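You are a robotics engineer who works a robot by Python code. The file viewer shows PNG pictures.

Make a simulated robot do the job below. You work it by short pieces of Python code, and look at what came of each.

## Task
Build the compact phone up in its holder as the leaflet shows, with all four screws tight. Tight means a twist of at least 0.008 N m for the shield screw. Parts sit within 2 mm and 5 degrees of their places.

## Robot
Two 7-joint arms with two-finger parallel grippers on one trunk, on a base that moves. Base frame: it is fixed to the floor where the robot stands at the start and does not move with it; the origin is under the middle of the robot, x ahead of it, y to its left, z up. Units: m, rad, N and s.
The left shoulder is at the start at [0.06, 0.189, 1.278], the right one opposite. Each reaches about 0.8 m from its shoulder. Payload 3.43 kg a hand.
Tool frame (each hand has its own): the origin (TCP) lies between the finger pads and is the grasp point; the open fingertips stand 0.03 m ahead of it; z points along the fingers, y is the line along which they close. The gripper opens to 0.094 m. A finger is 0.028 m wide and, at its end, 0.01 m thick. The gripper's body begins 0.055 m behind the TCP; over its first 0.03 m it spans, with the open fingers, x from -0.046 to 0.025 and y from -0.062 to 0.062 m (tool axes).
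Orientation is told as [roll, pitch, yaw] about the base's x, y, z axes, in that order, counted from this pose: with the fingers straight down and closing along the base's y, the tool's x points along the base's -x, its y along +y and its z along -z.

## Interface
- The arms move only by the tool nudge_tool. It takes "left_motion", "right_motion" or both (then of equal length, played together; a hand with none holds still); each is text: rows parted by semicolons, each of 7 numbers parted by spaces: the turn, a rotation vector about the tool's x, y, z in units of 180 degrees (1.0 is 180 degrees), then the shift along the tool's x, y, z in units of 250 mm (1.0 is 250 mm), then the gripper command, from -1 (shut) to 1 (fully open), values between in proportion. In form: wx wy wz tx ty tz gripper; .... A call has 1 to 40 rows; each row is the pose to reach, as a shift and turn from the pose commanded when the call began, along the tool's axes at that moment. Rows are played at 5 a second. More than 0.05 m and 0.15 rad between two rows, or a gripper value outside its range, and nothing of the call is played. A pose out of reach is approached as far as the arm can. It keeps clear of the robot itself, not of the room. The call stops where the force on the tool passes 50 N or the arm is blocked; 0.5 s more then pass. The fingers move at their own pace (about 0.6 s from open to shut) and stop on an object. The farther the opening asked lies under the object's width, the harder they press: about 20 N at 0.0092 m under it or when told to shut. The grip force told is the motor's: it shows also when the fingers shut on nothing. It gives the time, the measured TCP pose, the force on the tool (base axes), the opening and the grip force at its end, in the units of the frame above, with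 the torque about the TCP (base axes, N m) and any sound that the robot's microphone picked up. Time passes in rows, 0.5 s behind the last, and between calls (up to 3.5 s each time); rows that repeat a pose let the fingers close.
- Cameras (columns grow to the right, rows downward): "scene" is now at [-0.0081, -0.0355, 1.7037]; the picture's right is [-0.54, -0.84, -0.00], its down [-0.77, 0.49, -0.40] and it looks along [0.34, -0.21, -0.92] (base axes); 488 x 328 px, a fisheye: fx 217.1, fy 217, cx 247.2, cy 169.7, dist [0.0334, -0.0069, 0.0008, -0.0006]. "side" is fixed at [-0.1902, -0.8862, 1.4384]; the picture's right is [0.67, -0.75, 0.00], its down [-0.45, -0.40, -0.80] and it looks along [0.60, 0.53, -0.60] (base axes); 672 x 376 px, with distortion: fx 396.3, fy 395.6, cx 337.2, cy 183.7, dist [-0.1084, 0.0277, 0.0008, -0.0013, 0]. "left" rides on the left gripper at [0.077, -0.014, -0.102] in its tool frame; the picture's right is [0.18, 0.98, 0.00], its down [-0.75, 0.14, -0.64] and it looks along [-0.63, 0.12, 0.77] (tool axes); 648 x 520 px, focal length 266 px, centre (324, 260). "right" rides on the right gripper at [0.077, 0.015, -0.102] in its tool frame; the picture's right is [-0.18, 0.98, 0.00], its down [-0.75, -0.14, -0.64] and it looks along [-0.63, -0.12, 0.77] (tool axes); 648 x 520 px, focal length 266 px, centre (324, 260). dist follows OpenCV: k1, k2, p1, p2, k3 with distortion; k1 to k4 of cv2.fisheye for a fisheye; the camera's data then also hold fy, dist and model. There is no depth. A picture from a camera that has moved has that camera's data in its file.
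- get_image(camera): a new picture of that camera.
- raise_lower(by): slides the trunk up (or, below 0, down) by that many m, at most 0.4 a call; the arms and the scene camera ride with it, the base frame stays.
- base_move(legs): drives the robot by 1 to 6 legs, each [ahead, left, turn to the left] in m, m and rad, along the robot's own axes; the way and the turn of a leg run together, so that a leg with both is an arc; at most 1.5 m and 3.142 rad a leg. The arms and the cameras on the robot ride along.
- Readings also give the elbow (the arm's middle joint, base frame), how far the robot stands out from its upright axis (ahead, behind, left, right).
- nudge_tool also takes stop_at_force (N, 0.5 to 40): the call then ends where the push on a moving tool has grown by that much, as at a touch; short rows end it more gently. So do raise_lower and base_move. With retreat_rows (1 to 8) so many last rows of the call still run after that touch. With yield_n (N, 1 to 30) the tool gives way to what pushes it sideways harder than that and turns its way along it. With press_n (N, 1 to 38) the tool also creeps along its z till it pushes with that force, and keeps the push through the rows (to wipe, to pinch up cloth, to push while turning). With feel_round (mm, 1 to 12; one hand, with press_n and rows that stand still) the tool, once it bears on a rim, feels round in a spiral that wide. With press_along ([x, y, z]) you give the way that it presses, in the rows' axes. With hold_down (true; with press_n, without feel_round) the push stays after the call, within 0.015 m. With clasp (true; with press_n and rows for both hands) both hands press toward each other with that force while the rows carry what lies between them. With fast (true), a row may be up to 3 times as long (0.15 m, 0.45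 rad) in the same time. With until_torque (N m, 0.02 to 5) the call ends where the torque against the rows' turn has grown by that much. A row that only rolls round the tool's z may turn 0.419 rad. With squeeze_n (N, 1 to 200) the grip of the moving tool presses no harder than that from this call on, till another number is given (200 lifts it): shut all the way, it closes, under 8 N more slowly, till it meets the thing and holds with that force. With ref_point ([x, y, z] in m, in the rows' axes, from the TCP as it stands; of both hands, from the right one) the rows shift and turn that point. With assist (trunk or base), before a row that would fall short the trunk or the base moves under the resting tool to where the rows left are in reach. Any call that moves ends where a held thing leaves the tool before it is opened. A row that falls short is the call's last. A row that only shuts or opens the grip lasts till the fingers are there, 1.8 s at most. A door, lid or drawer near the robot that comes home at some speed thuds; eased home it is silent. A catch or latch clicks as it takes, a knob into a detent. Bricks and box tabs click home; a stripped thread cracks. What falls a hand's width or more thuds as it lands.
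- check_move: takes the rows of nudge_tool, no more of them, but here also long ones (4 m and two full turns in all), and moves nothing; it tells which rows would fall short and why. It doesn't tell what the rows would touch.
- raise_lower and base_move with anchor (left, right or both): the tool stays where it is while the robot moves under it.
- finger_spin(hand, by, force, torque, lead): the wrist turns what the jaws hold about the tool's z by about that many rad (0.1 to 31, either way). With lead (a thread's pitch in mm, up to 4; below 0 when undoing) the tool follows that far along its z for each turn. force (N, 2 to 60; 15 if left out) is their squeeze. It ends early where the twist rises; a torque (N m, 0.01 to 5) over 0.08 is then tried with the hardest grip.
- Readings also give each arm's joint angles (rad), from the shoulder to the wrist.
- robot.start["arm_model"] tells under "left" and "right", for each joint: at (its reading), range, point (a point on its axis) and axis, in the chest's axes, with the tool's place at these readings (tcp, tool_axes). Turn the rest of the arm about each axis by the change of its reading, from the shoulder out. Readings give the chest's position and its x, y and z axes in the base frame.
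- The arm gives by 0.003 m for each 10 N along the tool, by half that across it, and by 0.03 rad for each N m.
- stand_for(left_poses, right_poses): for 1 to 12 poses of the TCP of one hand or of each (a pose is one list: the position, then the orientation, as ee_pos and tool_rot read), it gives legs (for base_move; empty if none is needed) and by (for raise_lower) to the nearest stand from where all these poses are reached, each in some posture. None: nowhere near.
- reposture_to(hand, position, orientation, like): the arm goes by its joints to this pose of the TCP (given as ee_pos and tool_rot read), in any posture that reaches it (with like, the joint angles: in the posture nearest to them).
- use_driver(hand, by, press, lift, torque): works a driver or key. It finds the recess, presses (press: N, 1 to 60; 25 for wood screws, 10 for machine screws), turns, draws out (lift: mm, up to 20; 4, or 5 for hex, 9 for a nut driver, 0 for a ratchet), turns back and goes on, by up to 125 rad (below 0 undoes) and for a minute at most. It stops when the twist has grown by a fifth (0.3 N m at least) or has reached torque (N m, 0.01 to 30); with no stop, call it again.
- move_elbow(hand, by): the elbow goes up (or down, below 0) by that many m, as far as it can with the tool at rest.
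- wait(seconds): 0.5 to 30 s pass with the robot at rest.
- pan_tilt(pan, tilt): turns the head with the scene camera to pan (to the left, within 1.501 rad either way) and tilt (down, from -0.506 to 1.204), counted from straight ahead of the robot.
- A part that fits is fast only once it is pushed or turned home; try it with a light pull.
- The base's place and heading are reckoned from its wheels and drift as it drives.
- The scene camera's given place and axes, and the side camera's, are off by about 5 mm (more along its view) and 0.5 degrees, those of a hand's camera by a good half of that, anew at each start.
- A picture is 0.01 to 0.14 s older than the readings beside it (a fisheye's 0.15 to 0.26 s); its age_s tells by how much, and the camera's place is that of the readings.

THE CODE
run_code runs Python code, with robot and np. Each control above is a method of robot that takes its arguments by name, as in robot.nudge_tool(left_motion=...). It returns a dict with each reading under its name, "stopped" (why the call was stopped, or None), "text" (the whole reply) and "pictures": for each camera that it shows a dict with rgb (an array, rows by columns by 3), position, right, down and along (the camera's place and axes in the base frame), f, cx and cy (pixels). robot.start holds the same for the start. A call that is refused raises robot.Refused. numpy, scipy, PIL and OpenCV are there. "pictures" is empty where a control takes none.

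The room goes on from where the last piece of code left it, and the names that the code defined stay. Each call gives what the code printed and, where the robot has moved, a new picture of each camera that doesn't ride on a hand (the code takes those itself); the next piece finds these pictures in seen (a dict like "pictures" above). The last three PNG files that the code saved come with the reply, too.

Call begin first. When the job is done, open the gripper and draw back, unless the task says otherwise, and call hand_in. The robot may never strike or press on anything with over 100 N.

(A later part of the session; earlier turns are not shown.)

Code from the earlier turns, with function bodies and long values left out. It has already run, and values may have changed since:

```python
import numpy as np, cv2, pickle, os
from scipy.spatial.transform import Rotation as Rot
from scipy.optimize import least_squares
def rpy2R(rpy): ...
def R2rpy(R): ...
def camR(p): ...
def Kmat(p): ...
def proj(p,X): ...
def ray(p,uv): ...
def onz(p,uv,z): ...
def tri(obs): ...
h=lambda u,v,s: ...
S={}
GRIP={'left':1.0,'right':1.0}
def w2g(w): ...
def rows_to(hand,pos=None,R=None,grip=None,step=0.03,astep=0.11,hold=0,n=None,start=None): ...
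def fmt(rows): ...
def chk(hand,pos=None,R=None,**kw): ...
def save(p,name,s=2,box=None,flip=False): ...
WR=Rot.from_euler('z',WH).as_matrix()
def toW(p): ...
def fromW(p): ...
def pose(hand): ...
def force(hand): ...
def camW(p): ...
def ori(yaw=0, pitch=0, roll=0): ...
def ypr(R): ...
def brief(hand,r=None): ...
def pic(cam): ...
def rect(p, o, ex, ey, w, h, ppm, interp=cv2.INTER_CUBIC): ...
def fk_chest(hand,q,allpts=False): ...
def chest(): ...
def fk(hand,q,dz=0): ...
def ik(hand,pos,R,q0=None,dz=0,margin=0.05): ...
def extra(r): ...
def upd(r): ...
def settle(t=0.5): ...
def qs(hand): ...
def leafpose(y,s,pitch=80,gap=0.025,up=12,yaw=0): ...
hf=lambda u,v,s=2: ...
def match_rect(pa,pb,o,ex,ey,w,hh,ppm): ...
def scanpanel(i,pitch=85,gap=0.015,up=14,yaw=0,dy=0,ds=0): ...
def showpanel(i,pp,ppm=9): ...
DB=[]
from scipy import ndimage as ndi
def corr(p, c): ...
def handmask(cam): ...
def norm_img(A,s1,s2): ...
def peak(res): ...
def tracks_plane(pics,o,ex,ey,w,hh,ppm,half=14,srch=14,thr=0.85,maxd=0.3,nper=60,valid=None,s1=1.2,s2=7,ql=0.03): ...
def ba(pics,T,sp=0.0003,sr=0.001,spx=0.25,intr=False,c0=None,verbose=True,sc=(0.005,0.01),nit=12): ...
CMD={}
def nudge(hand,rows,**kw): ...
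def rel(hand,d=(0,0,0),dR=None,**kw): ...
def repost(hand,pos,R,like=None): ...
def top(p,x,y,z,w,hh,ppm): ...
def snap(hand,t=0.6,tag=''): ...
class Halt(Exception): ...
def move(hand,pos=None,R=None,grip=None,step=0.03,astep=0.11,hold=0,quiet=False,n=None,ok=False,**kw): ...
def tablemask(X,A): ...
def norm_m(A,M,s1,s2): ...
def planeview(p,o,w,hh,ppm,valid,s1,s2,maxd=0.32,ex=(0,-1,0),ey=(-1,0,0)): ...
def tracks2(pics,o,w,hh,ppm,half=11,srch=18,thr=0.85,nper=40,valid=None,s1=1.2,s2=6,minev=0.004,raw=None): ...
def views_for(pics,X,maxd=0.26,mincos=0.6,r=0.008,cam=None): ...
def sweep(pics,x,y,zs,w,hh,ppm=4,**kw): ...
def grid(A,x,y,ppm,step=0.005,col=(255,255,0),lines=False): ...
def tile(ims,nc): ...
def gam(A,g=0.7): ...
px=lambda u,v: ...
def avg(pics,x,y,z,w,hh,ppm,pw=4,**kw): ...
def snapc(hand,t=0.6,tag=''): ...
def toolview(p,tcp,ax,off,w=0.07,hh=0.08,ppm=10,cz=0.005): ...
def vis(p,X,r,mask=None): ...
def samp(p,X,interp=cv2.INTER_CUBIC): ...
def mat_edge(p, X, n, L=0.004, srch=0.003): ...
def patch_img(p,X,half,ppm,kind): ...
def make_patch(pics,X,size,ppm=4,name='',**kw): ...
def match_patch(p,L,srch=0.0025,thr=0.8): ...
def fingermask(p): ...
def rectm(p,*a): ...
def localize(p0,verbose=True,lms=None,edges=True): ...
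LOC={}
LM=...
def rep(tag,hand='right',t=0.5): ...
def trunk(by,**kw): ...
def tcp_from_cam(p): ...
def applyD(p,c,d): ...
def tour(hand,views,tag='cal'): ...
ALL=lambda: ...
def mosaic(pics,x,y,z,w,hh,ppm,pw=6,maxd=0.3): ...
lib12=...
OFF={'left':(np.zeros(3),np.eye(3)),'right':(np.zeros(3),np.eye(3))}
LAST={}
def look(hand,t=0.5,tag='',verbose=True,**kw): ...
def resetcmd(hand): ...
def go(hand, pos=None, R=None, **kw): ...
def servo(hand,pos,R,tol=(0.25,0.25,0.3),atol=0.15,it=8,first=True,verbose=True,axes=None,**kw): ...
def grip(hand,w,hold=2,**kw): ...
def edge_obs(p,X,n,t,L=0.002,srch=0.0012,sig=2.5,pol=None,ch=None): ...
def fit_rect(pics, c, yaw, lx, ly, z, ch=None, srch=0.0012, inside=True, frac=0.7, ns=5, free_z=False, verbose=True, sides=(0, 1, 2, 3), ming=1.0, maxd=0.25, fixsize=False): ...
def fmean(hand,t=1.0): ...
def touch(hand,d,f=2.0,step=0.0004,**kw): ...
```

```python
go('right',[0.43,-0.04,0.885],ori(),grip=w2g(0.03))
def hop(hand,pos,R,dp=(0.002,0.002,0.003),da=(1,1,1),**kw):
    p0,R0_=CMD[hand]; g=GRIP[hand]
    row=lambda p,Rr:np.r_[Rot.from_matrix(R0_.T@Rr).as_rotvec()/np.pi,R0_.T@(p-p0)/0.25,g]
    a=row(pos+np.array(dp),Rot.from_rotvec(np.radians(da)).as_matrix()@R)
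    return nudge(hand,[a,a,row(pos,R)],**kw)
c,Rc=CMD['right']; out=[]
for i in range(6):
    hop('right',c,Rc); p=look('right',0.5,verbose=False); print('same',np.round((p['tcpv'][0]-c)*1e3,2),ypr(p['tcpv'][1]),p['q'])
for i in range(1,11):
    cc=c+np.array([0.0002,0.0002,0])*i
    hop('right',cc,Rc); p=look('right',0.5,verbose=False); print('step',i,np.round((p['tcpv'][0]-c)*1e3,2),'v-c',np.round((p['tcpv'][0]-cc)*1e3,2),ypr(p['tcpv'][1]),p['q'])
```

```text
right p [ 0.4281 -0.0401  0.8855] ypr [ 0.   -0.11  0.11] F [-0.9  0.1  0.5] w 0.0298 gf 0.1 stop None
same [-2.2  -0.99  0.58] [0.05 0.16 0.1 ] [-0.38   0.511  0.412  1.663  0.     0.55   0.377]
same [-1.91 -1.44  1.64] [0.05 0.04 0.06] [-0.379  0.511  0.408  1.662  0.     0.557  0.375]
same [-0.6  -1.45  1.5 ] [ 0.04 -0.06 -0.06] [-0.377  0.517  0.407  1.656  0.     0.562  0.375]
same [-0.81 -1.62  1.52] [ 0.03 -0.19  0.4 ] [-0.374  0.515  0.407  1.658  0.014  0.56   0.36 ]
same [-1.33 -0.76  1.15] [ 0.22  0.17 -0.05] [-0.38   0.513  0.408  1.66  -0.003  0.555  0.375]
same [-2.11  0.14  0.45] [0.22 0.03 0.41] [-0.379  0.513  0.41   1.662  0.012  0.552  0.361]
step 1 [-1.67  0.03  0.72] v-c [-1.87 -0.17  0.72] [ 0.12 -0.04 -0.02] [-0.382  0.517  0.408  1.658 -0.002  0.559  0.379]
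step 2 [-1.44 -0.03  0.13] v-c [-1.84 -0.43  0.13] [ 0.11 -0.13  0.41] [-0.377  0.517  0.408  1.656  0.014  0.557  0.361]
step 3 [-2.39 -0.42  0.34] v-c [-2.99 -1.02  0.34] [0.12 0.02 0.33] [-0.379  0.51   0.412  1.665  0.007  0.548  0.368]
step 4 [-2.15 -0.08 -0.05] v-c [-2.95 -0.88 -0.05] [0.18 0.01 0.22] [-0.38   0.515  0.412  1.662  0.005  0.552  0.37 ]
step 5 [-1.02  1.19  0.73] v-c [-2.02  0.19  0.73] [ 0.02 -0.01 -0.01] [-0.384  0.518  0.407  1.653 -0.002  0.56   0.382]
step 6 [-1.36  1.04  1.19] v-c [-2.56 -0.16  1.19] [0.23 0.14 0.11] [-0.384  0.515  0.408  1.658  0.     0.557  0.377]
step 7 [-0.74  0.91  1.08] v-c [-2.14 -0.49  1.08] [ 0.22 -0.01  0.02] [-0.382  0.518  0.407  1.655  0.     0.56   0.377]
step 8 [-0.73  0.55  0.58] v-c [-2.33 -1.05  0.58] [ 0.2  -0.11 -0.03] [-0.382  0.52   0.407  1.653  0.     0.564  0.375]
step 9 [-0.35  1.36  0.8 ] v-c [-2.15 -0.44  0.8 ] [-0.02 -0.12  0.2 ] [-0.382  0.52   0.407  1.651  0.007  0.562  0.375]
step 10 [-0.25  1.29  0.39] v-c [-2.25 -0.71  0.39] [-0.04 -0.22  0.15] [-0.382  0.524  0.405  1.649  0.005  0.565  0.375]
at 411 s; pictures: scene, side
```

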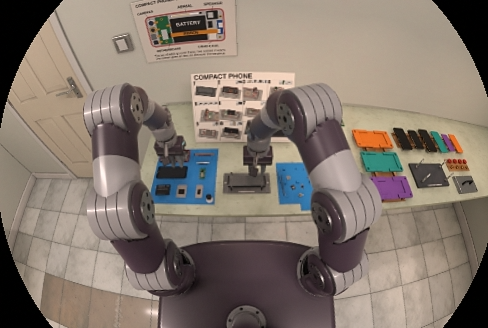

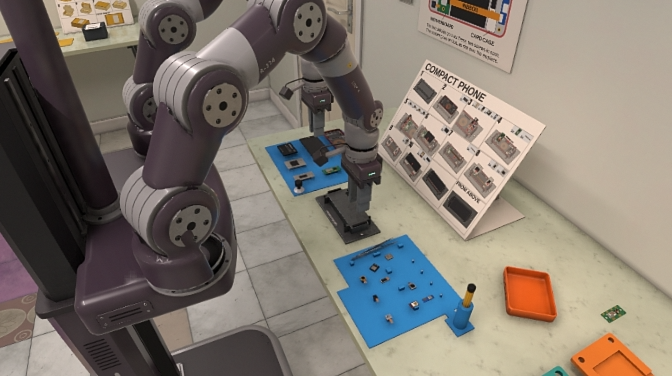

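```python
c,Rc=CMD['right']
for name,dp in (('z2',(0,0,0.002)),('z0.7',(0,0,0.0007))):
    o=[]
    for i in range(10):
        hop('right',c,Rc,dp=dp,da=(0,0,0)); p=look('right',0,verbose=False); o.append(np.r_[(p['tcpv'][0]-c)*1e3,ypr(p['tcpv'][1])])
    print(name); print(np.round(o,2))
for w in (0.02,0.0,0.03):
    grip('right',w); p=look('right',0.5,verbose=False); print(np.round((p['tcpv'][0]-c)*1e3,2),ypr(p['tcpv'][1]))
```

```text
z2
[[-2.49 -0.73  1.55 -0.05 -0.23  0.14]
 [-2.66 -0.41  1.14 -0.05 -0.23  0.11]
 [-3.03 -1.24  0.87 -0.03 -0.21  0.16]
 [-1.7  -0.92  1.19 -0.04 -0.23  0.12]
 [-2.55 -1.39  1.51 -0.04 -0.23  0.12]
 [-3.04 -1.71  1.46 -0.04 -0.22  0.12]
 [-1.72 -0.35  0.69 -0.05 -0.24  0.12]
 [-1.14 -1.72  2.14 -0.04 -0.25  0.16]
 [-0.98 -0.43  1.8  -0.05 -0.25  0.14]
 [-1.25 -0.    0.77 -0.04 -0.22  0.12]]
z0.7
[[-0.48 -0.65  0.41 -0.04 -0.24  0.1 ]
 [-1.1  -0.58  1.84 -0.05 -0.21  0.13]
 [-1.55 -0.11  0.74 -0.03 -0.22  0.12]
 [-1.4  -0.26  0.51 -0.04 -0.19  0.12]
 [-1.51 -0.64 -0.13 -0.04 -0.19  0.13]
 [-1.65 -1.18  1.12 -0.04 -0.2   0.13]
 [-1.86 -1.    1.46 -0.06 -0.19  0.13]
 [-1.89 -1.43  1.68 -0.05 -0.22  0.13]
 [-2.04 -0.81  1.92 -0.04 -0.2   0.13]
 [-2.24 -0.76  1.22 -0.05 -0.2   0.12]]
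right p [ 0.4311 -0.0395  0.8858] ypr [-0.11  0.17  0.06] F [-0.2  1.4 -0.1] w 0.0198 gf 0.0 stop None
[-2.58 -1.57  1.61] [-0.05  0.22  0.1 ]
right p [ 0.4318 -0.0385  0.8853] ypr [-0.11  0.17  0.06] F [0.2 0.8 0.4] w 0.0001 gf 15.9 stop None
[-2.63 -1.03  0.77] [-0.05  0.15  0.07]
right p [ 0.4318 -0.0389  0.8854] ypr [-0.11  0.06 -0.  ] F [0.6 0.2 0.7] w 0.0301 gf 0.0 stop None
[-2.7  -1.45  0.94] [-0.04  0.1   0.04]
at 433 s; pictures: scene, side
```

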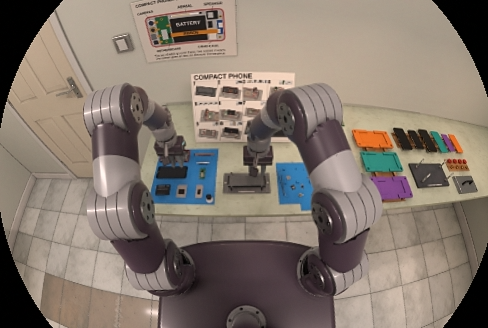

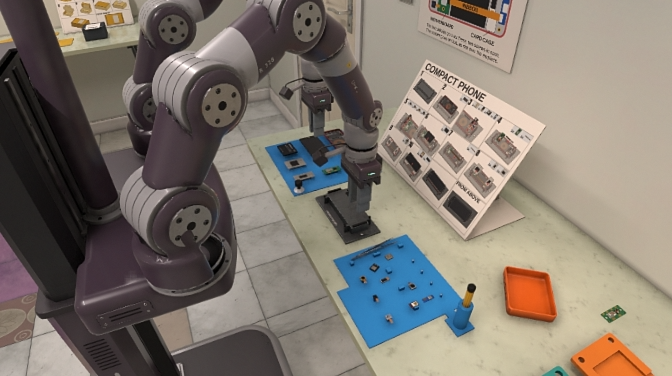

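```python
def st(tag,t=0.5):
    p=look('right',t,verbose=False); print(tag.ljust(14),np.round((p['tcpv'][0]-CMD['right'][0])*1e3,2),ypr(p['tcpv'][1]),'read',np.round((p['tcp'][0]-CMD['right'][0])*1e3,1),S['time'])
print(ypr(CMD['right'][1]))
z=lambda n,w=0.03:[np.r_[np.zeros(6),w2g(w)]]*n
st('wait',2); st('wait',2)
for n in (1,1,3,3,10,10): nudge('right',z(n)); st('zero x%d'%n)
for w in (0.02,0.03,0.02,0.03): nudge('right',z(1,w)); st('grip %g'%w)
for k in range(8):
    rel('right',[0,0,0.003*(-1)**k],hold=6,quiet=True); st('z hold6')
```

```text
[ 0.11 -0.02  0.14]
wait           [-2.71 -1.48  0.91] [-0.04  0.11  0.05] read [-2.1 -1.8  0.8] 435.2
wait           [-2.69 -1.45  0.94] [-0.04  0.11  0.04] read [-2.1 -1.8  0.8] 437.2
zero x1        [-2.68 -1.47  0.93] [-0.03  0.09  0.04] read [-2.1 -1.8  0.8] 438.0
zero x1        [-2.71 -1.5   0.93] [-0.05  0.1   0.04] read [-2.1 -1.8  0.8] 438.8
zero x3        [-2.7  -1.49  0.95] [-0.05  0.1   0.05] read [-2.1 -1.8  0.8] 440.0
zero x3        [-2.72 -1.48  0.93] [-0.04  0.1   0.05] read [-2.1 -1.8  0.8] 441.2
zero x10       [-2.69 -1.48  0.93] [-0.04  0.11  0.04] read [-2.1 -1.8  0.8] 443.8
zero x10       [-2.72 -1.47  0.93] [-0.05  0.11  0.04] read [-2.1 -1.8  0.8] 446.4
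grip 0.02      [-2.81 -0.85  1.14] [-0.04  0.07 -0.01] read [-2.2 -1.1  1. ] 447.5
grip 0.03      [-2.91 -1.27  1.31] [-0.04  0.01 -0.05] read [-2.3 -1.6  1.2] 448.6
grip 0.02      [-1.96 -0.72  1.45] [-0.05 -0.04 -0.08] read [-0.8 -1.6  1.5] 449.8
grip 0.03      [-2.19 -1.34  1.29] [-0.04 -0.08 -0.12] read [-0.9 -2.2  1.3] 450.9
z hold6        [-1.37 -1.25  1.24] [-0.05 -0.12 -0.12] read [-1.7 -1.   0.3] 452.8
z hold6        [-1.52 -0.67  1.45] [-0.05 -0.11 -0.13] read [-2.6 -2.1  0.7] 454.8
z hold6        [-1.64 -1.11  1.57] [-0.04 -0.09 -0.14] read [-2.  -1.4  0.4] 456.8
z hold6        [-2.66 -1.59  1.82] [-0.04 -0.15 -0.11] read [-2.  -2.6  1.1] 458.8
z hold6        [-2.73 -1.08  1.93] [-0.04 -0.17 -0.09] read [-2.3 -1.8  2.2] 460.8
z hold6        [-1.84 -0.89  1.23] [-0.04 -0.11 -0.11] read [-2.5  0.2  0.5] 462.8
z hold6        [-1.97 -1.33  0.39] [-0.05 -0.1  -0.11] read [-1.8 -2.7  0.6] 464.8
z hold6        [-2.48 -1.17  0.17] [-0.04 -0.09 -0.13] read [-2.6 -1.6  0.3] 466.8
at 467 s; pictures: scene, side
```

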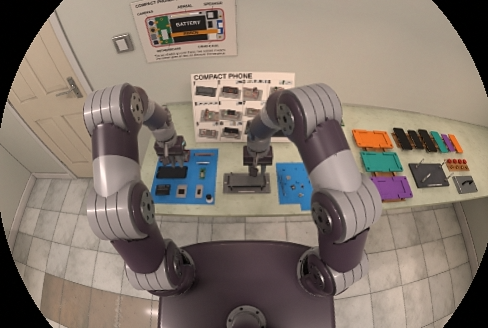

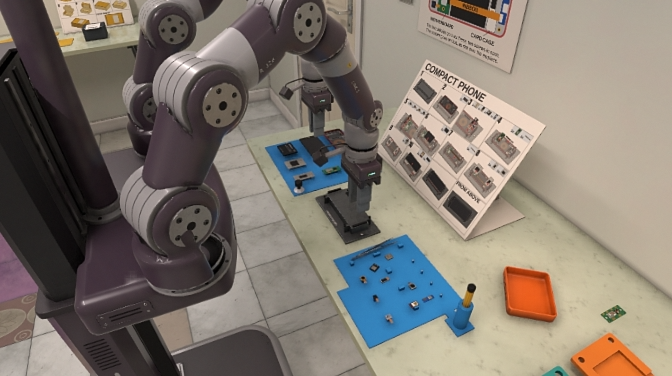

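```python
go('right',[0.45,-0.2,0.92],ori(),grip=1)
A_=[p for p in ALL() if p['id']<107]
zs=np.arange(0.808,0.818,0.0005)
cand={'shieldL':[(0.3875,0.2605),(0.3875,0.2365),(0.366,0.2605),(0.366,0.2365),(0.4002,0.2408),(0.3572,0.241)],
'shieldS':[(0.3875,0.184),(0.3875,0.1727),(0.366,0.184),(0.366,0.1727),(0.3942,0.1687),(0.3567,0.172)],
'board':[(0.476,0.182),(0.4628,0.182),(0.450,0.182),(0.4385,0.182),(0.4665,0.1655),(0.448,0.1655)],
'aerial':[(0.509,0.1535),(0.509,0.200)],'ribbon':[(0.5532,0.2175),(0.5532,0.135)],
'batt':[(0.397,0.345),(0.397,0.328),(0.398,0.309),(0.386,0.33),(0.386,0.315)],'screen':[(0.469,0.3647),(0.4585,0.3647)]}
for n,pts in cand.items():
    zz=[sweep(A_,x,y,zs,0.007,0.007) for x,y in pts]; print(n,[(round(z[0]*1e3,2),float(z[1]),z[2]) for z in zz])
    for (x,y),z in zip(pts,zz):
        if z[1]>0.85 and z[2]>=4: LM.append(make_patch(A_,[x,y,z[0]],0.007,name=n))
print(len(LM))
for i in range(95,107): LOC[i]=localize(DB[i]); LOC[i].pop('rgbf')
```

```text
right p [ 0.4496 -0.2022  0.921 ] ypr [0.11 0.29 0.34] F [ 0.8 -0.4  0.3] w 0.0937 gf 0.0 stop None
shieldL [(np.float64(811.33), 0.9399999976158142, 11), (np.float64(811.38), 0.9599999785423279, 12), (np.float64(811.29), 0.9700000286102295, 8), (np.float64(811.35), 0.9800000190734863, 8), (np.float64(811.29), 0.9200000166893005, 15), (np.float64(811.33), 0.9599999785423279, 8)]
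shieldS [(np.float64(811.52), 0.9700000286102295, 15), (np.float64(811.47), 0.9700000286102295, 19), (np.float64(811.41), 0.9700000286102295, 10), (np.float64(811.46), 0.9800000190734863, 14), (np.float64(811.44), 0.9100000262260437, 22), (np.float64(811.46), 0.9700000286102295, 14)]
board [(np.float64(811.89), 0.8799999952316284, 14), (np.float64(812.12), 0.8299999833106995, 15), (np.float64(812.56), 0.7799999713897705, 16), (np.float64(811.87), 0.8799999952316284, 16), (np.float64(811.64), 0.8500000238418579, 19), (np.float64(811.71), 0.6899999976158142, 19)]
aerial [(np.float64(813.47), 0.9300000071525574, 15), (np.float64(813.27), 0.9300000071525574, 12)]
ribbon [(np.float64(811.34), 0.8700000047683716, 12), (np.float64(810.96), 0.7300000190734863, 6)]
batt [(np.float64(814.81), 0.8899999856948853, 6), (np.float64(814.79), 0.9300000071525574, 6), (np.float64(814.84), 0.8899999856948853, 8), (np.float64(814.7), 0.8100000023841858, 6), (np.float64(814.82), 0.8100000023841858, 7)]
screen [(np.float64(812.82), 0.9399999976158142, 5), (np.float64(812.73), 0.9200000166893005, 5)]
380
  loc left 95 n 56 med 0.12 d [-0.29 -0.12  0.63  0.06  0.14  0.44] sd [0.04 0.05 0.03] tcp [570.23 278.8  862.39] [-0.18  0.04  0.31]
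  loc left 96 n 42 med 0.14 d [-0.28 -0.34  0.07 -0.96 -0.17 -0.55] sd [0.05 0.07 0.05] tcp [571.34 334.1  866.69] [-0.18  0.03  0.28]
  loc left 97 n 71 med 0.12 d [ 0.25 -0.46  0.25 -0.11  0.05 -0.98] sd [0.05 0.06 0.08] tcp [551.8  370.22 863.99] [59.71 -0.02  0.19]
  loc left 98 n 41 med 0.10 d [ 0.12  0.07  0.66  0.31 -0.1   0.28] sd [0.08 0.09 0.08] tcp [550.89 328.91 863.34] [89.81  0.2   0.08]
  loc left 99 n 38 med 0.26 d [ 0.07  0.53 -0.17  0.63 -0.33  1.46] sd [0.06 0.07 0.05] tcp [541.38 288.74 863.31] [-50.28  -0.15   0.24]
  loc left 100 n 24 med 0.11 d [-1.03 -0.51  1.28 -0.77  0.26 -0.45] sd [0.09 0.08 0.08] tcp [552.01 258.92 863.71] [-90.35  -0.28  -0.23]
  loc left 101 n 68 med 0.08 d [-1.18 -0.53 -0.09  0.04  0.11  0.25] sd [0.04 0.04 0.05] tcp [550.55 161.09 864.76] [-90.28  -0.31  -0.22]
  loc left 102 n 58 med 0.10 d [ 0.85  0.3  -0.24 -0.4   0.51  0.07] sd [0.04 0.04 0.04] tcp [569.57 168.38 863.88] [-0.33 -0.25  0.33]
  loc left 103 n 77 med 0.09 d [-1.17  0.25  0.68  0.25 -0.51 -0.29] sd [0.04 0.03 0.03] tcp [488.37 170.64 865.14] [-0.32 -0.15  0.34]
  loc left 104 n 46 med 0.09 d [-1.28  1.54 -0.05  0.79  0.68  0.86] sd [0.04 0.06 0.04] tcp [490.77 310.7  863.04] [-0.31 -0.11  0.34]
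  loc left 105 n 77 med 0.14 d [0.28 0.71 0.13 0.22 0.03 0.75] sd [0.03 0.03 0.03] tcp [410.33 311.77 867.85] [-0.29 -0.2   0.29]
  loc left 106 n 116 med 0.09 d [-1.14  0.02 -0.04 -0.21  0.71  0.01] sd [0.03 0.03 0.02] tcp [409.28 220.26 875.97] [-0.3  -0.18  0.33]
at 469 s; pictures: scene, side
```

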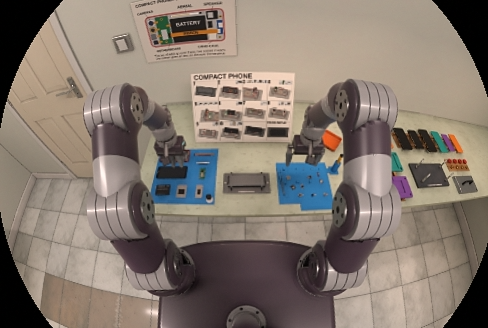

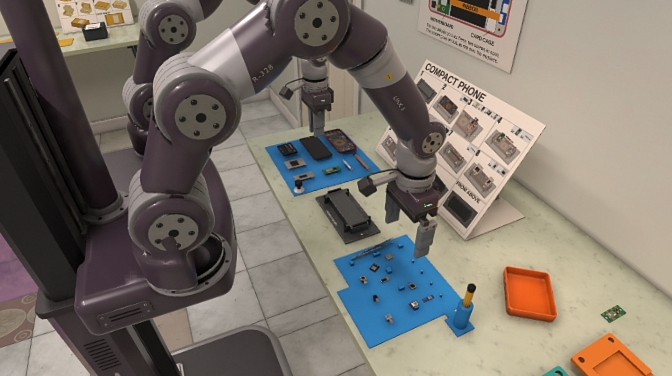

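```python
R90=ori(90)
go('left',[0.544,0.3036,0.885],R90,grip=w2g(0.069))
p=servo('left',[0.544,0.3036,0.856],R90,tol=(0.5,0.6,1),atol=0.3)
r=go('left',[0.544,0.3036,0.837],R90,step=0.002,stop_at_force=3)
p=servo('left',[0.544,0.3036,0.837],R90,tol=(0.35,0.6,0.8),atol=0.3,first=False)
save(gam(p['rgb'],0.8),'a',2,flip=True)
```

```text
left p [0.5414 0.306  0.8843] ypr [89.9  -0.23  0.17] F [0.  0.4 0.1] w 0.0697 gf 0.0 stop None
  servo left it 3 ok err mm [ 0.3   0.53 -0.2 ] deg [-0.05 -0.11  0.1 ] sd [0.12 0.11 0.14] id 191 F [-0.4  0.2  0.4]
left p [0.5431 0.3032 0.8372] ypr [89.95 -0.06 -0.06] F [-0.1 -0.1 -0.7] w 0.0697 gf 0.1 stop None
  servo left it 6 ok err mm [-0.17  0.24  0.12] deg [-0.04 -0.14  0.07] sd [0.29 0.19 0.25] id 198 F [0.2 0.6 0.8]
at 486 s; pictures: scene, side, a.png
```

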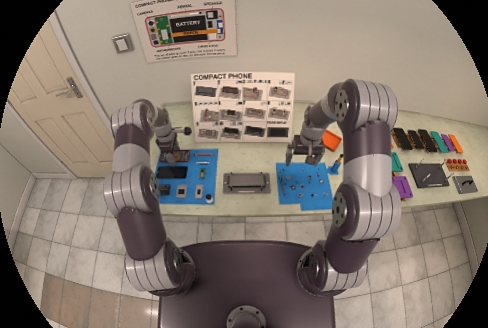

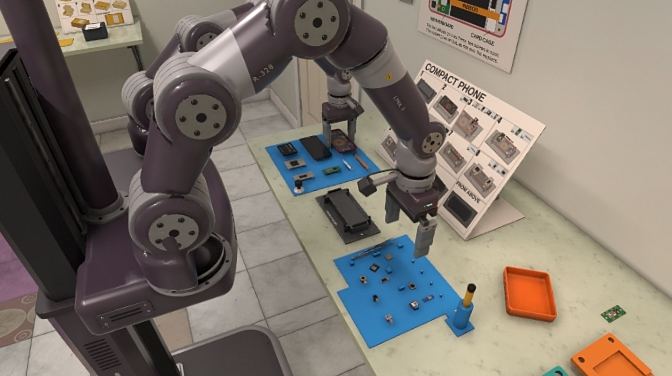

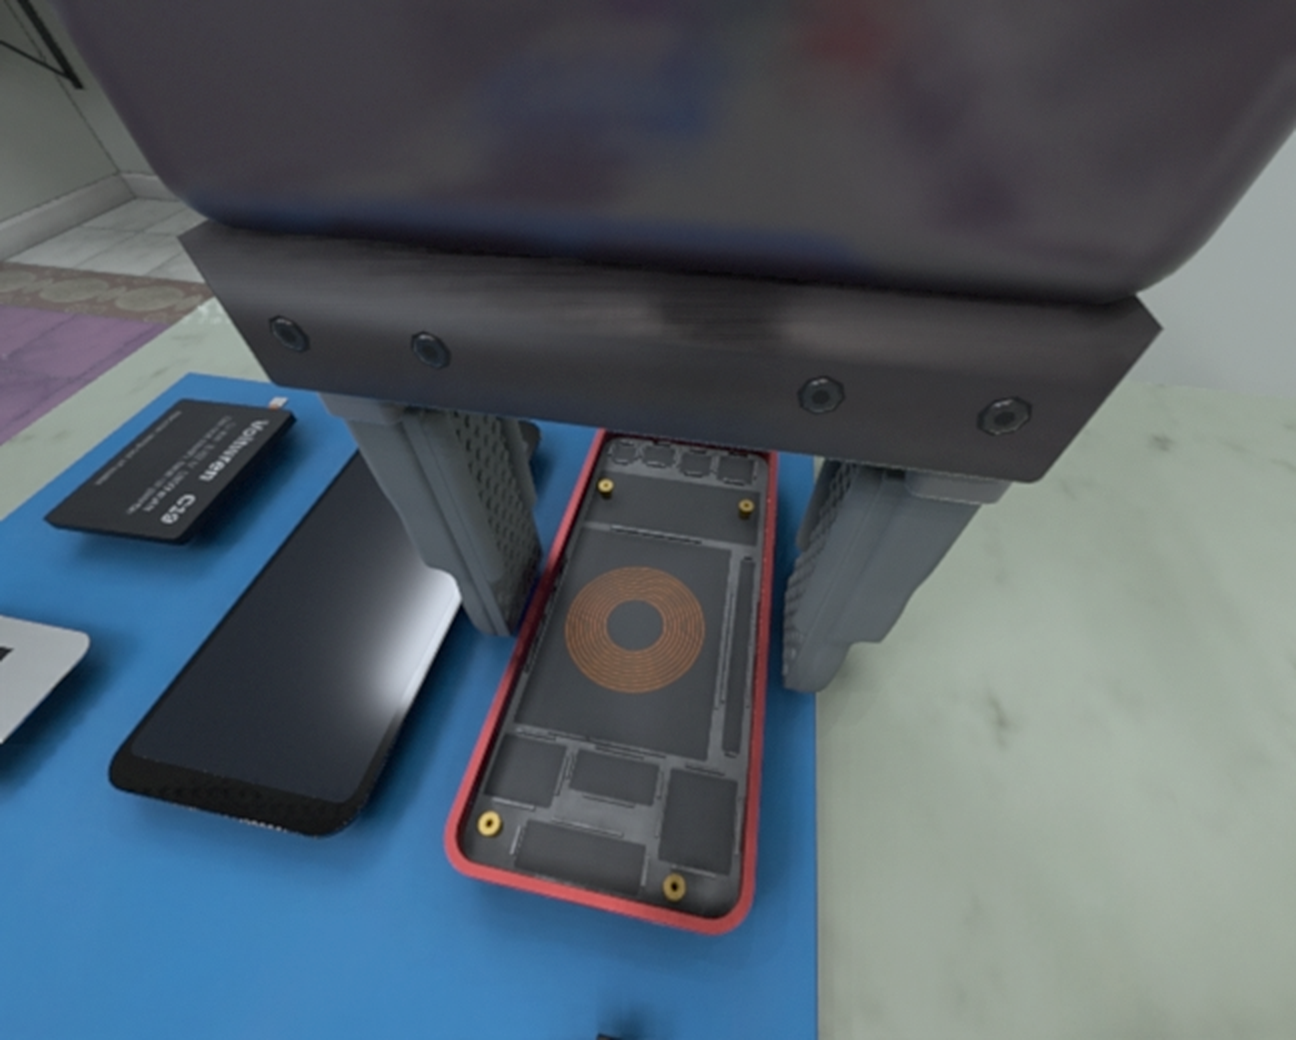

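```python
lib13=r'''
def Tm(R=None,t=None):
    T=np.eye(4)
    if R is not None: T[:3,:3]=R
    if t is not None: T[:3,3]=t
    return T
def Tz(x,y,z,yaw=0): return Tm(Rot.from_euler('z',yaw,degrees=True).as_matrix(),[x,y,z])
inv=np.linalg.inv
def TT(p): return Tm(p['tcpv'][1],p['tcpv'][0])
def xcam(p,T):
    q=dict(p); q['position']=T[:3,:3]@p['position']+T[:3,3]
    for k in('right','down','along'): q[k]=T[:3,:3]@p[k]
    if 'tcpv' in p: q['tcpv']=(T[:3,:3]@p['tcpv'][0]+T[:3,3],T[:3,:3]@p['tcpv'][1])
    return q
def desc(T): 
    e=Rot.from_matrix(T[:3,:3]).as_euler('xyz',degrees=True); return 'xyz %s rx %.2f ry %.2f yaw %.2f'%(np.round(T[:3,3]*1e3,2),*e)
OBJ={}
def make_obj(name,T,pics,patches=(),edges=(),ppm=5):
    # T: object frame in the world now; patches (x,y,z,size) and edges (x,y,z,nx,ny,halflen,ch) in mm, object frame
    V=[xcam(p,inv(T)) for p in pics]; L=[]
    for x,y,z,s in patches:
        if len(views_for(V,np.array([x,y,z])/1e3,r=s/2e3))>=1: L.append(make_patch(V,np.array([x,y,z])/1e3,s/1e3,ppm=ppm,name=name))
    OBJ[name]=dict(L=L,E=[(np.array(e[:3])/1e3,np.array([e[3],e[4],0.]),e[5]/1e3,e[6]) for e in edges],T=T,T0=T)
def rect_edges(lx,ly,z,ch,ns=(3,3),frac=0.65,c=(0,0),sides=(0,1,2,3)):
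    E=[]
    for sd,(n,a,b,k) in enumerate([((1,0),lx,ly,ns[1]),((-1,0),lx,ly,ns[1]),((0,1),ly,lx,ns[0]),((0,-1),ly,lx,ns[0])]):
        if sd not in sides: continue
        for u in (np.linspace(-frac,frac,k) if k>1 else [0]):
            E.append((c[0]+n[0]*a/2-n[1]*u*b/2,c[1]+n[1]*a/2+n[0]*u*b/2,z,n[0],n[1],min(2,b*0.12),ch))
    return E
def fit_obj(name,pics,T=None,prior=(3,3,3,30,30,60),srch=(0.002,0.001,0.0007),thr=0.7,verbose=True,allside=False,usemask=True,store=True):
    o=OBJ[name]; T0=o['T'] if T is None else T; x=np.zeros(6); pr_=np.array(prior,float)
    if isinstance(pics,dict): pics=[pics]
    mk=lambda x:T0@Tm(Rot.from_rotvec(x[3:]*1e-3).as_matrix(),x[:3]*1e-3)
    for it,sr in enumerate(srch):
        obs=[]; Ti=inv(mk(x)); npat=0
        for p in pics:
            if 'rgbf' not in p: p['rgbf']=p['rgb'].astype(np.float32)
            v=xcam(p,Ti); XS=[];UV=[];NS=[];SG=[]; mask=p.get('mask') if usemask else np.ones((520,648),np.uint8)
            for L in o['L']:
                if not vis(v,L['X'],L['half']/L['ppm']/1000*0.7,mask)[0]: continue
                m=match_patch(v,L,sr,thr)
                if m is None: continue
                uv=proj(v,L['X']+m[0]); npat+=1
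                for n in((1,0),(0,1)): XS.append(L['X']);UV.append(uv);NS.append(n);SG.append(0.15)
            for X,n,hl,ch in o['E']:
                d=v['position']-X
                if (not allside and d@n>0.05*d[2]) or not vis(v,X,0.001,mask)[0]: continue
                t=np.array([-n[1],n[0],0]); m=edge_obs(v,X,n,t,L=hl,srch=sr,ch=ch)
                if not m or m[1]<1.0: continue
                Y=X+m[0]*n; uv=proj(v,Y); tt=proj(v,Y+t*1e-3)-uv; tt/=np.linalg.norm(tt)
                XS.append(X);UV.append(uv);NS.append((-tt[1],tt[0]));SG.append(0.2)
            if XS: obs.append((p,*map(np.array,(XS,UV,NS,SG))))
        if not obs: print('  fit_obj: nothing seen'); return None
        def rf(x):
            M=mk(x); return np.concatenate([((proj(p,XS@M[:3,:3].T+M[:3,3])-UV)*NS).sum(1)/SG for p,XS,UV,NS,SG in obs])
        for k in range(7):
            r=rf(x); J=np.stack([(rf(x+np.eye(6)[i]*1e-3)-r)/1e-3 for i in range(6)],1)
            w=1/(1+(r/(12,6,3,2,2,2,2)[k if it==0 else max(k,2)])**2); H=J.T@(J*w[:,None])+np.diag(1/pr_**2)
            x=x-np.linalg.solve(H,J.T@(w*r)+x/pr_**2)
    for p in pics: p.pop('rgbf',None)
    T=mk(x); o['sd']=np.sqrt(np.diag(np.linalg.inv(H))); o['res']=np.median(np.abs(r)); o['n']=len(r)
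    if store: o['T']=T
    if verbose: print('  obj',name,desc(T),'| n',len(r),'pat',npat,'res %.1f'%o['res'],'sd',np.round(o['sd'],2))
    return T
'''
open('lib13.py','w').write(lib13); exec(lib13)
A_=[LOC[i] for i in range(107) if i in LOC and LOC[i]['w']>0.09]
zs=np.arange(0.808,0.822,0.0005)
for n,(x,y,w) in {'b1':(0.5651,0.3396,.005),'b2':(0.5223,0.3398,.005),'b3':(0.5591,0.2433,.005),'b4':(0.5218,0.247,.005),'coil':(0.5403,0.2975,.03),'pk':(0.5435,0.256,.012)}.items(): print(n,sweep(A_,x,y,zs,w,w,mincos=0.75))
```

```text
b1 (np.float64(0.81708), np.float32(0.9), 5)
b2 (np.float64(0.81684), np.float32(0.94), 7)
b3 (np.float64(0.81692), np.float32(0.89), 10)
b4 (np.float64(0.81687), np.float32(0.86), 10)
coil (np.float64(0.81202), np.float32(0.73), 6)
pk (np.float64(0.81242), np.float32(0.53), 8)
at 486 s; pictures: none, as the robot has not moved
```

```python
RED=(-1,0,1)
make_obj('housing',Tz(0.54394,0.30361,0.812,-0.06),A_,
  patches=[(21.2,36,4.9,4),(-21.6,36.2,4.9,4),(15.2,-60.3,4.9,4),(-22.1,-56.6,4.9,4),(-3.6,-6.1,0,18),(-3.6+13,-6.1+13,0,10),(-3.6-13,-6.1+13,0,10),(-3.6+13,-6.1-13,0,10),(-3.6-13,-6.1-13,0,10)],
  edges=rect_edges(59.6,132.4,6.1,None,ns=(3,7),frac=0.7))
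fit_obj('housing',[LAST['left']],store=False)
grip('left',0,hold=5,squeeze_n=12)
p=look('left'); fit_obj('housing',p)
rel('left',[0,0,0.03],step=0.005)
Tg=inv(TT(p))@OBJ['housing']['T']
p=look('left'); T=fit_obj('housing',p,TT(p)@Tg); G=inv(TT(p))@T; print('in hand',desc(G),'before',desc(Tg))
save(gam(p['rgb'],0.8),'a',2,flip=True)
```

```text
obj housing xyz [543.74 303.83 811.75] rx -0.16 ry 0.12 yaw -0.02 | n 21 pat 5 res 0.4 sd [0.03 0.04 0.09 2.18 4.35 0.61]
left p [0.5435 0.3035 0.8377] ypr [89.95 -0.    0.11] F [ 0.4 -1.2  1. ] w 0.0586 gf 11.5 stop None
  loc left 199 n 10 med 0.06 d [ 0.06  1.21 -0.36  0.05 -0.54 -0.24] sd [0.29 0.19 0.25] tcp [544.12 304.15 837.06] [90.04 -0.08  0.04]
  obj housing xyz [544.01 303.94 811.73] rx -0.17 ry 0.13 yaw -0.01 | n 19 pat 5 res 1.2 sd [0.04 0.04 0.09 2.15 4.3  0.7 ]
left p [0.5437 0.3055 0.8664] ypr [89.95 -0.    0.  ] F [-0.3 -0.7  0.6] w 0.0586 gf 11.7 stop None
  loc left 200 n 25 med 0.08 d [ 0.1   0.59 -0.42  0.15 -0.34  0.19] sd [0.12 0.11 0.15] tcp [544.34 304.6  866.62] [90.03 -0.05  0.04]
  obj housing xyz [544.27 304.42 841.23] rx -0.17 ry -0.06 yaw -0.07 | n 18 pat 5 res 0.6 sd [0.03 0.04 0.09 2.12 4.14 0.68]
in hand xyz [ 0.16  0.06 25.39] rx 179.88 ry 0.10 yaw -89.90 before xyz [ 0.17  0.08 25.33] rx 179.90 ry -0.09 yaw -89.95
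at 490 s; pictures: scene, side, a.png
```

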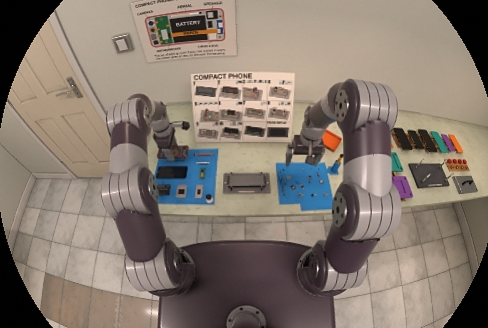

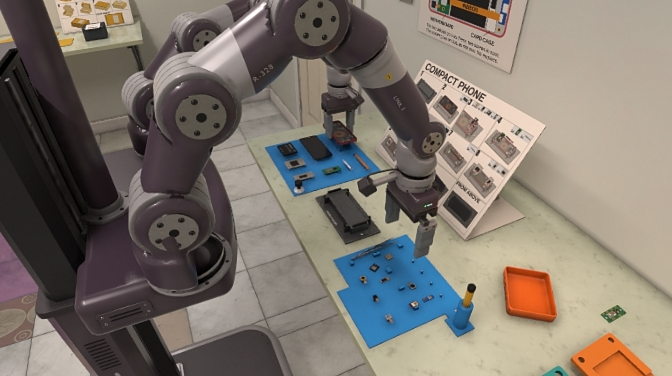

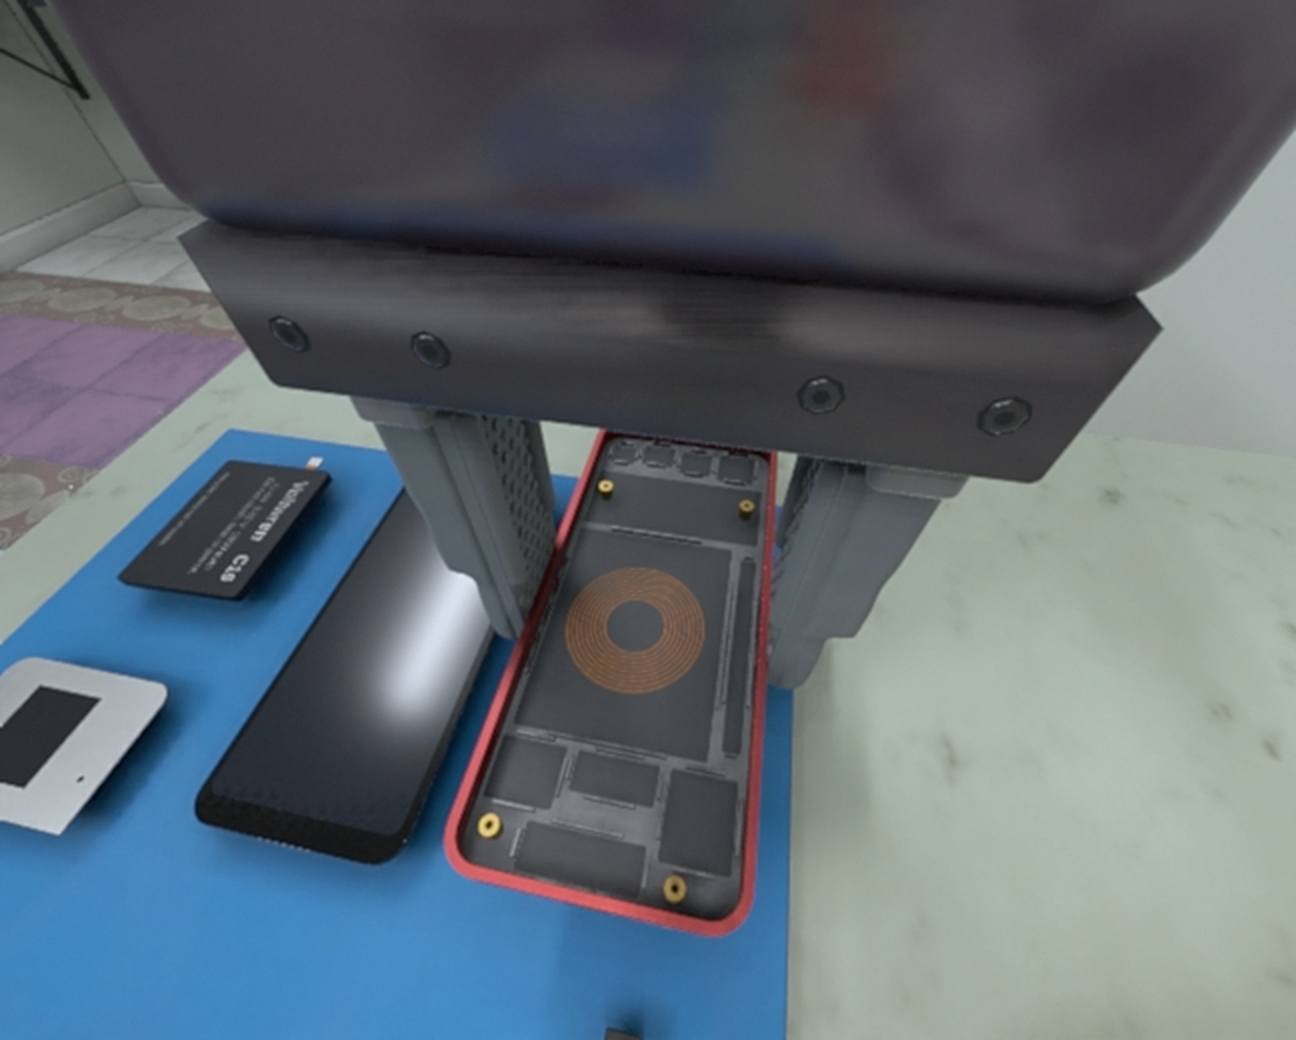

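```python
A_=[LOC[i] for i in range(107) if i in LOC and LOC[i]['w']>0.09]
for c in ((0.4188,0.0678),(0.4188,-0.0703)): fit_rect(A_,c,0,0.036,0.004,0.828,ch=(1,1,1),free_z=True,ns=3,frac=0.4)
for c in ((0.451,0.0555),(0.451,-0.058),(0.3868,0.0555),(0.3868,-0.058)): fit_rect(A_,c,0,0.004,0.006,0.828,ch=(1,1,1),free_z=True,ns=1,frac=0)
def tcp_for(Tobj,G): 
    M=Tobj@inv(G); return M[:3,3],M[:3,:3]
GH=G
go('left',[0.52,0.25,0.90],R90); go('left',[0.42,0.0,0.90],R90)
p=servo('left',*tcp_for(Tz(0.41885,-0.00125,0.836),GH),tol=(0.4,0.4,0.8),atol=0.25)
T=fit_obj('housing',p,TT(p)@GH)
save(gam(p['rgb'],0.8),'a',2,flip=True)
```

```text
rect c [418.76  67.35] yaw 0.13 size [35.8   4.59] z 829.12 n [78 21 53 22] mad 0.05
  rect c [418.75 -69.78] yaw -0.07 size [35.77  4.6 ] z 829.22 n [69 21 38 47] mad 0.05
  rect c [450.78  55.7 ] yaw -85.18 size [0.08 0.14] z 829.01 n [25  1 19  7] mad 0.00
  rect c [450.41 -60.05] yaw 84.63 size [3.83 0.13] z 829.23 n [21  0 10 15] mad 0.00
  rect c [386.78  55.72] yaw -82.38 size [0.34 0.51] z 829.20 n [16  9 16  6] mad 0.00
  rect c [386.79 -58.16] yaw -84.16 size [0.37 0.58] z 829.22 n [20  8 14 16] mad 0.00
left p [0.5178 0.2466 0.8998] ypr [89.95 -0.06  0.11] F [-0.7  0.7  0.2] w 0.0586 gf 11.9 stop None
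left p [ 0.4181 -0.0047  0.9012] ypr [89.95 -0.    0.11] F [-0.4  0.1 -0.2] w 0.0586 gf 11.1 stop None
  servo left it 8 NOT OK err mm [-0.34  0.63  0.49] deg [-0.06  0.04 -0.04] sd [0.05 0.04 0.04] id 209 F [ 0.2  0.1 -0.2]
  obj housing xyz [418.48  -0.55 836.23] rx 0.27 ry -0.02 yaw -0.04 | n 15 pat 5 res 0.8 sd [0.04 0.04 0.11 2.69 4.37 0.8 ]
at 502 s; pictures: scene, side, a.png
```

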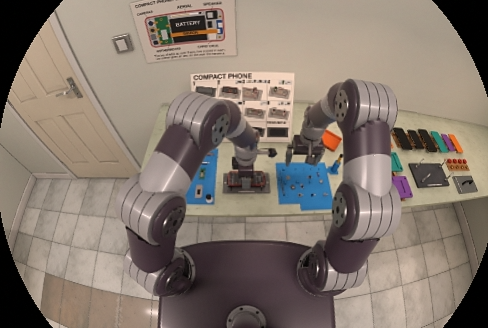

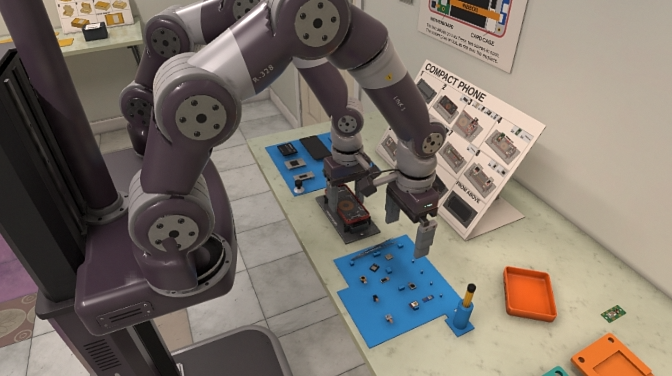

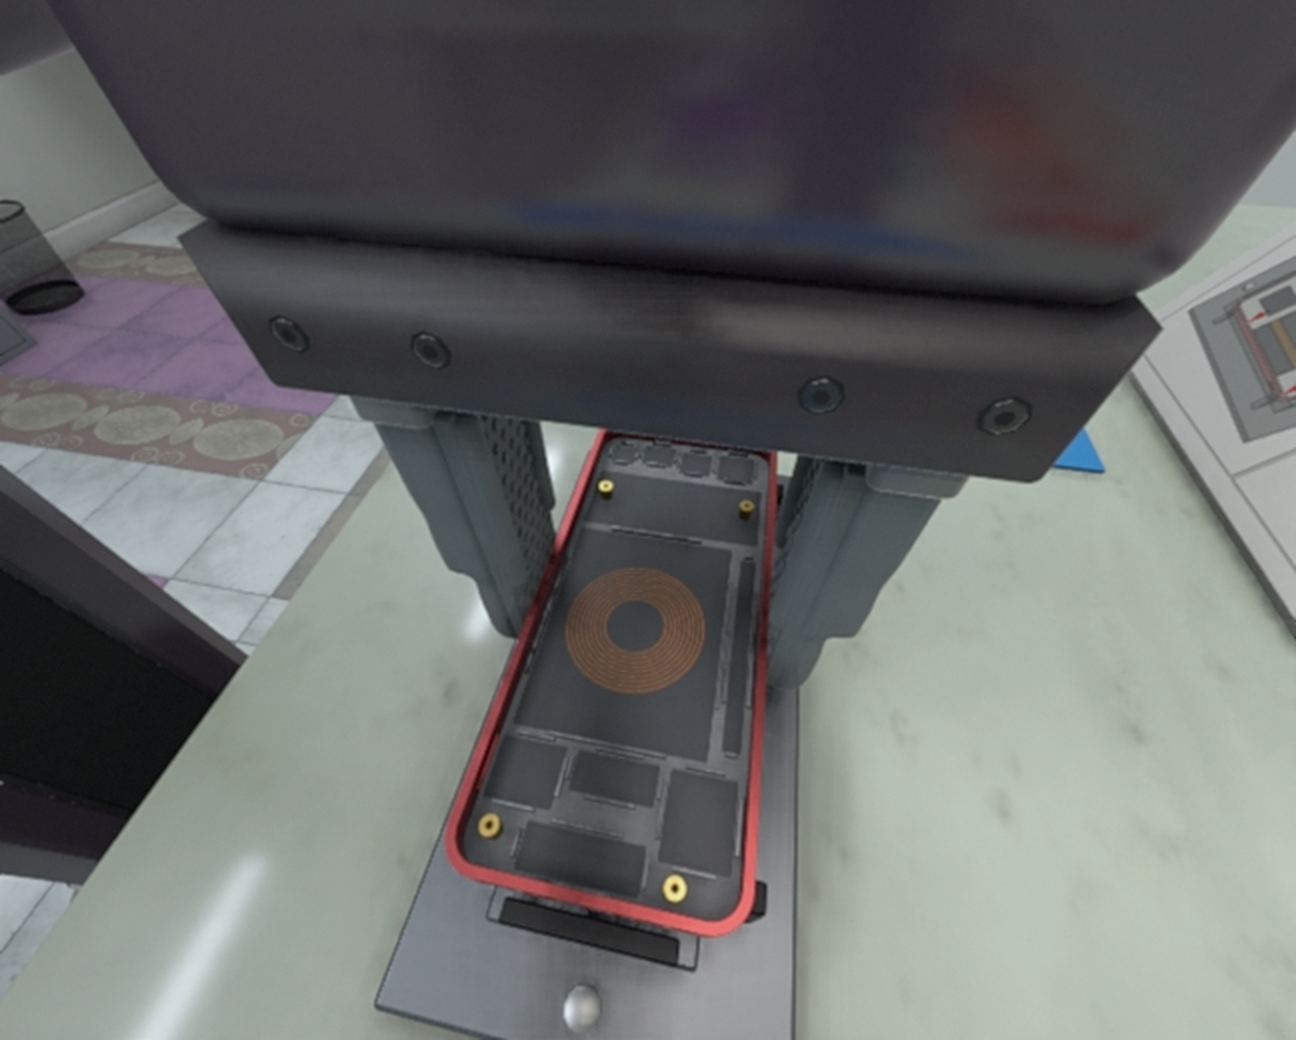

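```python
lib14=r'''
SLOG=[]
def servo(hand,pos,R,tol=(0.25,0.25,0.4),atol=0.35,it=25,first=True,verbose=True,axes=None,hopz=0.0012,gain=0.8,lms=None,**kw):
    pos=np.asarray(pos,float); tol=np.array(tol)*1e-3*np.ones(3)
    if first: go(hand,pos,R,quiet=True,**kw)
    for k in range(it+1):
        p=look(hand,0.5 if k==0 else 0,verbose=False,lms=lms); e=pos-p['tcpv'][0]; a=np.degrees(Rot.from_matrix(R@p['tcpv'][1].T).as_rotvec())
        SLOG.append(np.r_[k,e*1e3,a]); ee=e if axes is None else axes.T@e
        ok=(np.abs(ee)<tol).all() and np.abs(a).max()<atol
        if ok or k==it: break
        c,Rc=CMD[hand]; Rn=(Rot.from_rotvec(np.radians(a)*0.8).as_matrix()@Rc) if np.abs(a).max()>atol else Rc
        g=GRIP[hand]; cn=c+e*(gain if np.abs(e).max()<0.0015 else 1)
        row=lambda q:np.r_[Rot.from_matrix(Rc.T@Rn).as_rotvec()/np.pi,Rc.T@(q-c)/0.25,g]
        r=nudge(hand,([row(cn+[0,0,hopz])] if hopz else [])+[row(cn)])
        if r['stopped']: raise Halt('servo stopped')
    if verbose: print('  servo',hand,'it',k,'ok' if ok else 'NOT OK','err mm',np.round(-e*1e3,2),'deg',np.round(-a,2),'sd',np.round(p['sd']*1e3,2),'id',p['id'],'F',np.round(force(hand),1))
    p['ok']=ok
    return p
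'''
open('lib14.py','w').write(lib14); exec(lib14)
tg=tcp_for(Tz(0.41876,-0.00122,0.8335),GH)
for hz in (0.0012,0):
    SLOG.clear(); p=servo('left',*tg,tol=0.0,hopz=hz,it=15); E=np.array(SLOG); print(np.round(E[:,1:4].T,2)); print('rms',np.sqrt((E[2:,1:]**2).mean(0)))
```

```text
servo left it 15 NOT OK err mm [-0.53 -0.03  0.73] deg [-0.05  0.03  0.  ] sd [0.04 0.04 0.04] id 225 F [ 0.5  0.  -0.2]
[[-0.59  0.   -0.47 -0.42  0.86 -0.09  0.15  0.32 -0.33  0.08 -0.18 -0.68 -0.38  0.64 -0.33  0.53]
 [ 0.47  0.59 -0.59 -0.06  0.27 -0.95  0.07 -0.14  0.24  0.14  0.2   0.21  0.78 -0.87  0.66  0.03]
 [ 0.41 -0.81 -0.22 -0.2   0.02  1.13 -0.09  0.01 -0.23  0.69  0.36  0.35 -0.2  -0.48 -0.26 -0.73]]
rms [0.4487 0.4871 0.464  0.0503 0.0631 0.0164]
  servo left it 15 NOT OK err mm [ 0.18 -0.24  0.14] deg [-0.03  0.04 -0.02] sd [0.05 0.04 0.04] id 241 F [ 0.1  0.6 -0.7]
[[-0.42 -0.25  0.35 -0.17 -0.47 -0.44 -0.05  0.85  0.57 -0.5   0.04  0.57 -0.27 -0.32 -0.22 -0.18]
 [-0.36 -0.22 -0.23  0.28  0.35  0.38 -0.09 -0.13  0.07 -0.25  0.01 -0.8   0.2   0.71  0.43  0.24]
 [-0.33  0.22  0.23  0.69  0.39  0.36 -0.85  0.9   0.99  0.11 -0.73 -0.66  0.64 -0.12 -0.71 -0.14]]
rms [0.4185 0.3702 0.6125 0.0492 0.0651 0.0175]
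at 522 s; pictures: scene, side
```

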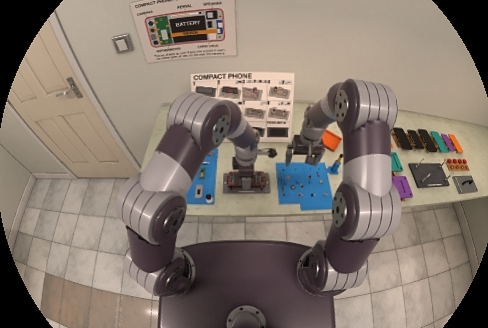

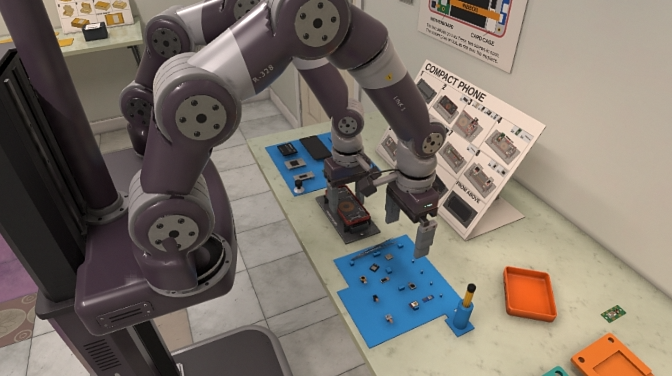

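```python
def touch(hand,d,f=2.0,step=0.0004,**kw):
    d=np.asarray(d,float); n=int(np.ceil(np.linalg.norm(d)/step)); assert n<=40
    r=move(hand,CMD[hand][0]+d,n=n,stop_at_force=f,ok=True,quiet=True,**kw); return r
r=touch('left',[0,0,-0.010],f=3,step=0.0005)
print(fmean('left')); p=look('left'); T=fit_obj('housing',p,TT(p)@GH); print(desc(inv(TT(p))@T))
```

```text
>> stopped in row 18 (left hand): the force on the tool changed by as much as was asked; the commanded pose now lies on the row's line, as far along as the tool got
left p [ 0.4176 -0.0008  0.851 ] ypr [89.95  0.11  0.23] F [ 0.4 -2.8 -0.6] w 0.0586 gf 11.6 stop stopped in row 18 (left hand): the force on the tool changed by as much as was asked; the commanded pose now lies on the row's line, as far along as the tool got
[-0.9325 -1.4645 -0.39  ]
  loc left 242 n 80 med 0.14 d [-0.94  0.45 -0.41 -0.91  0.88  1.  ] sd [0.04 0.04 0.04] tcp [419.24  -0.77 851.33] [90.09  0.52  0.28]
  obj housing xyz [419.01  -0.64 825.78] rx 0.42 ry 0.30 yaw -0.00 | n 19 pat 5 res 1.0 sd [0.03 0.04 0.1  2.24 4.16 0.73]
xyz [ 0.1   0.11 25.55] rx 179.90 ry -0.02 yaw -89.90
at 527 s; pictures: scene, side
```

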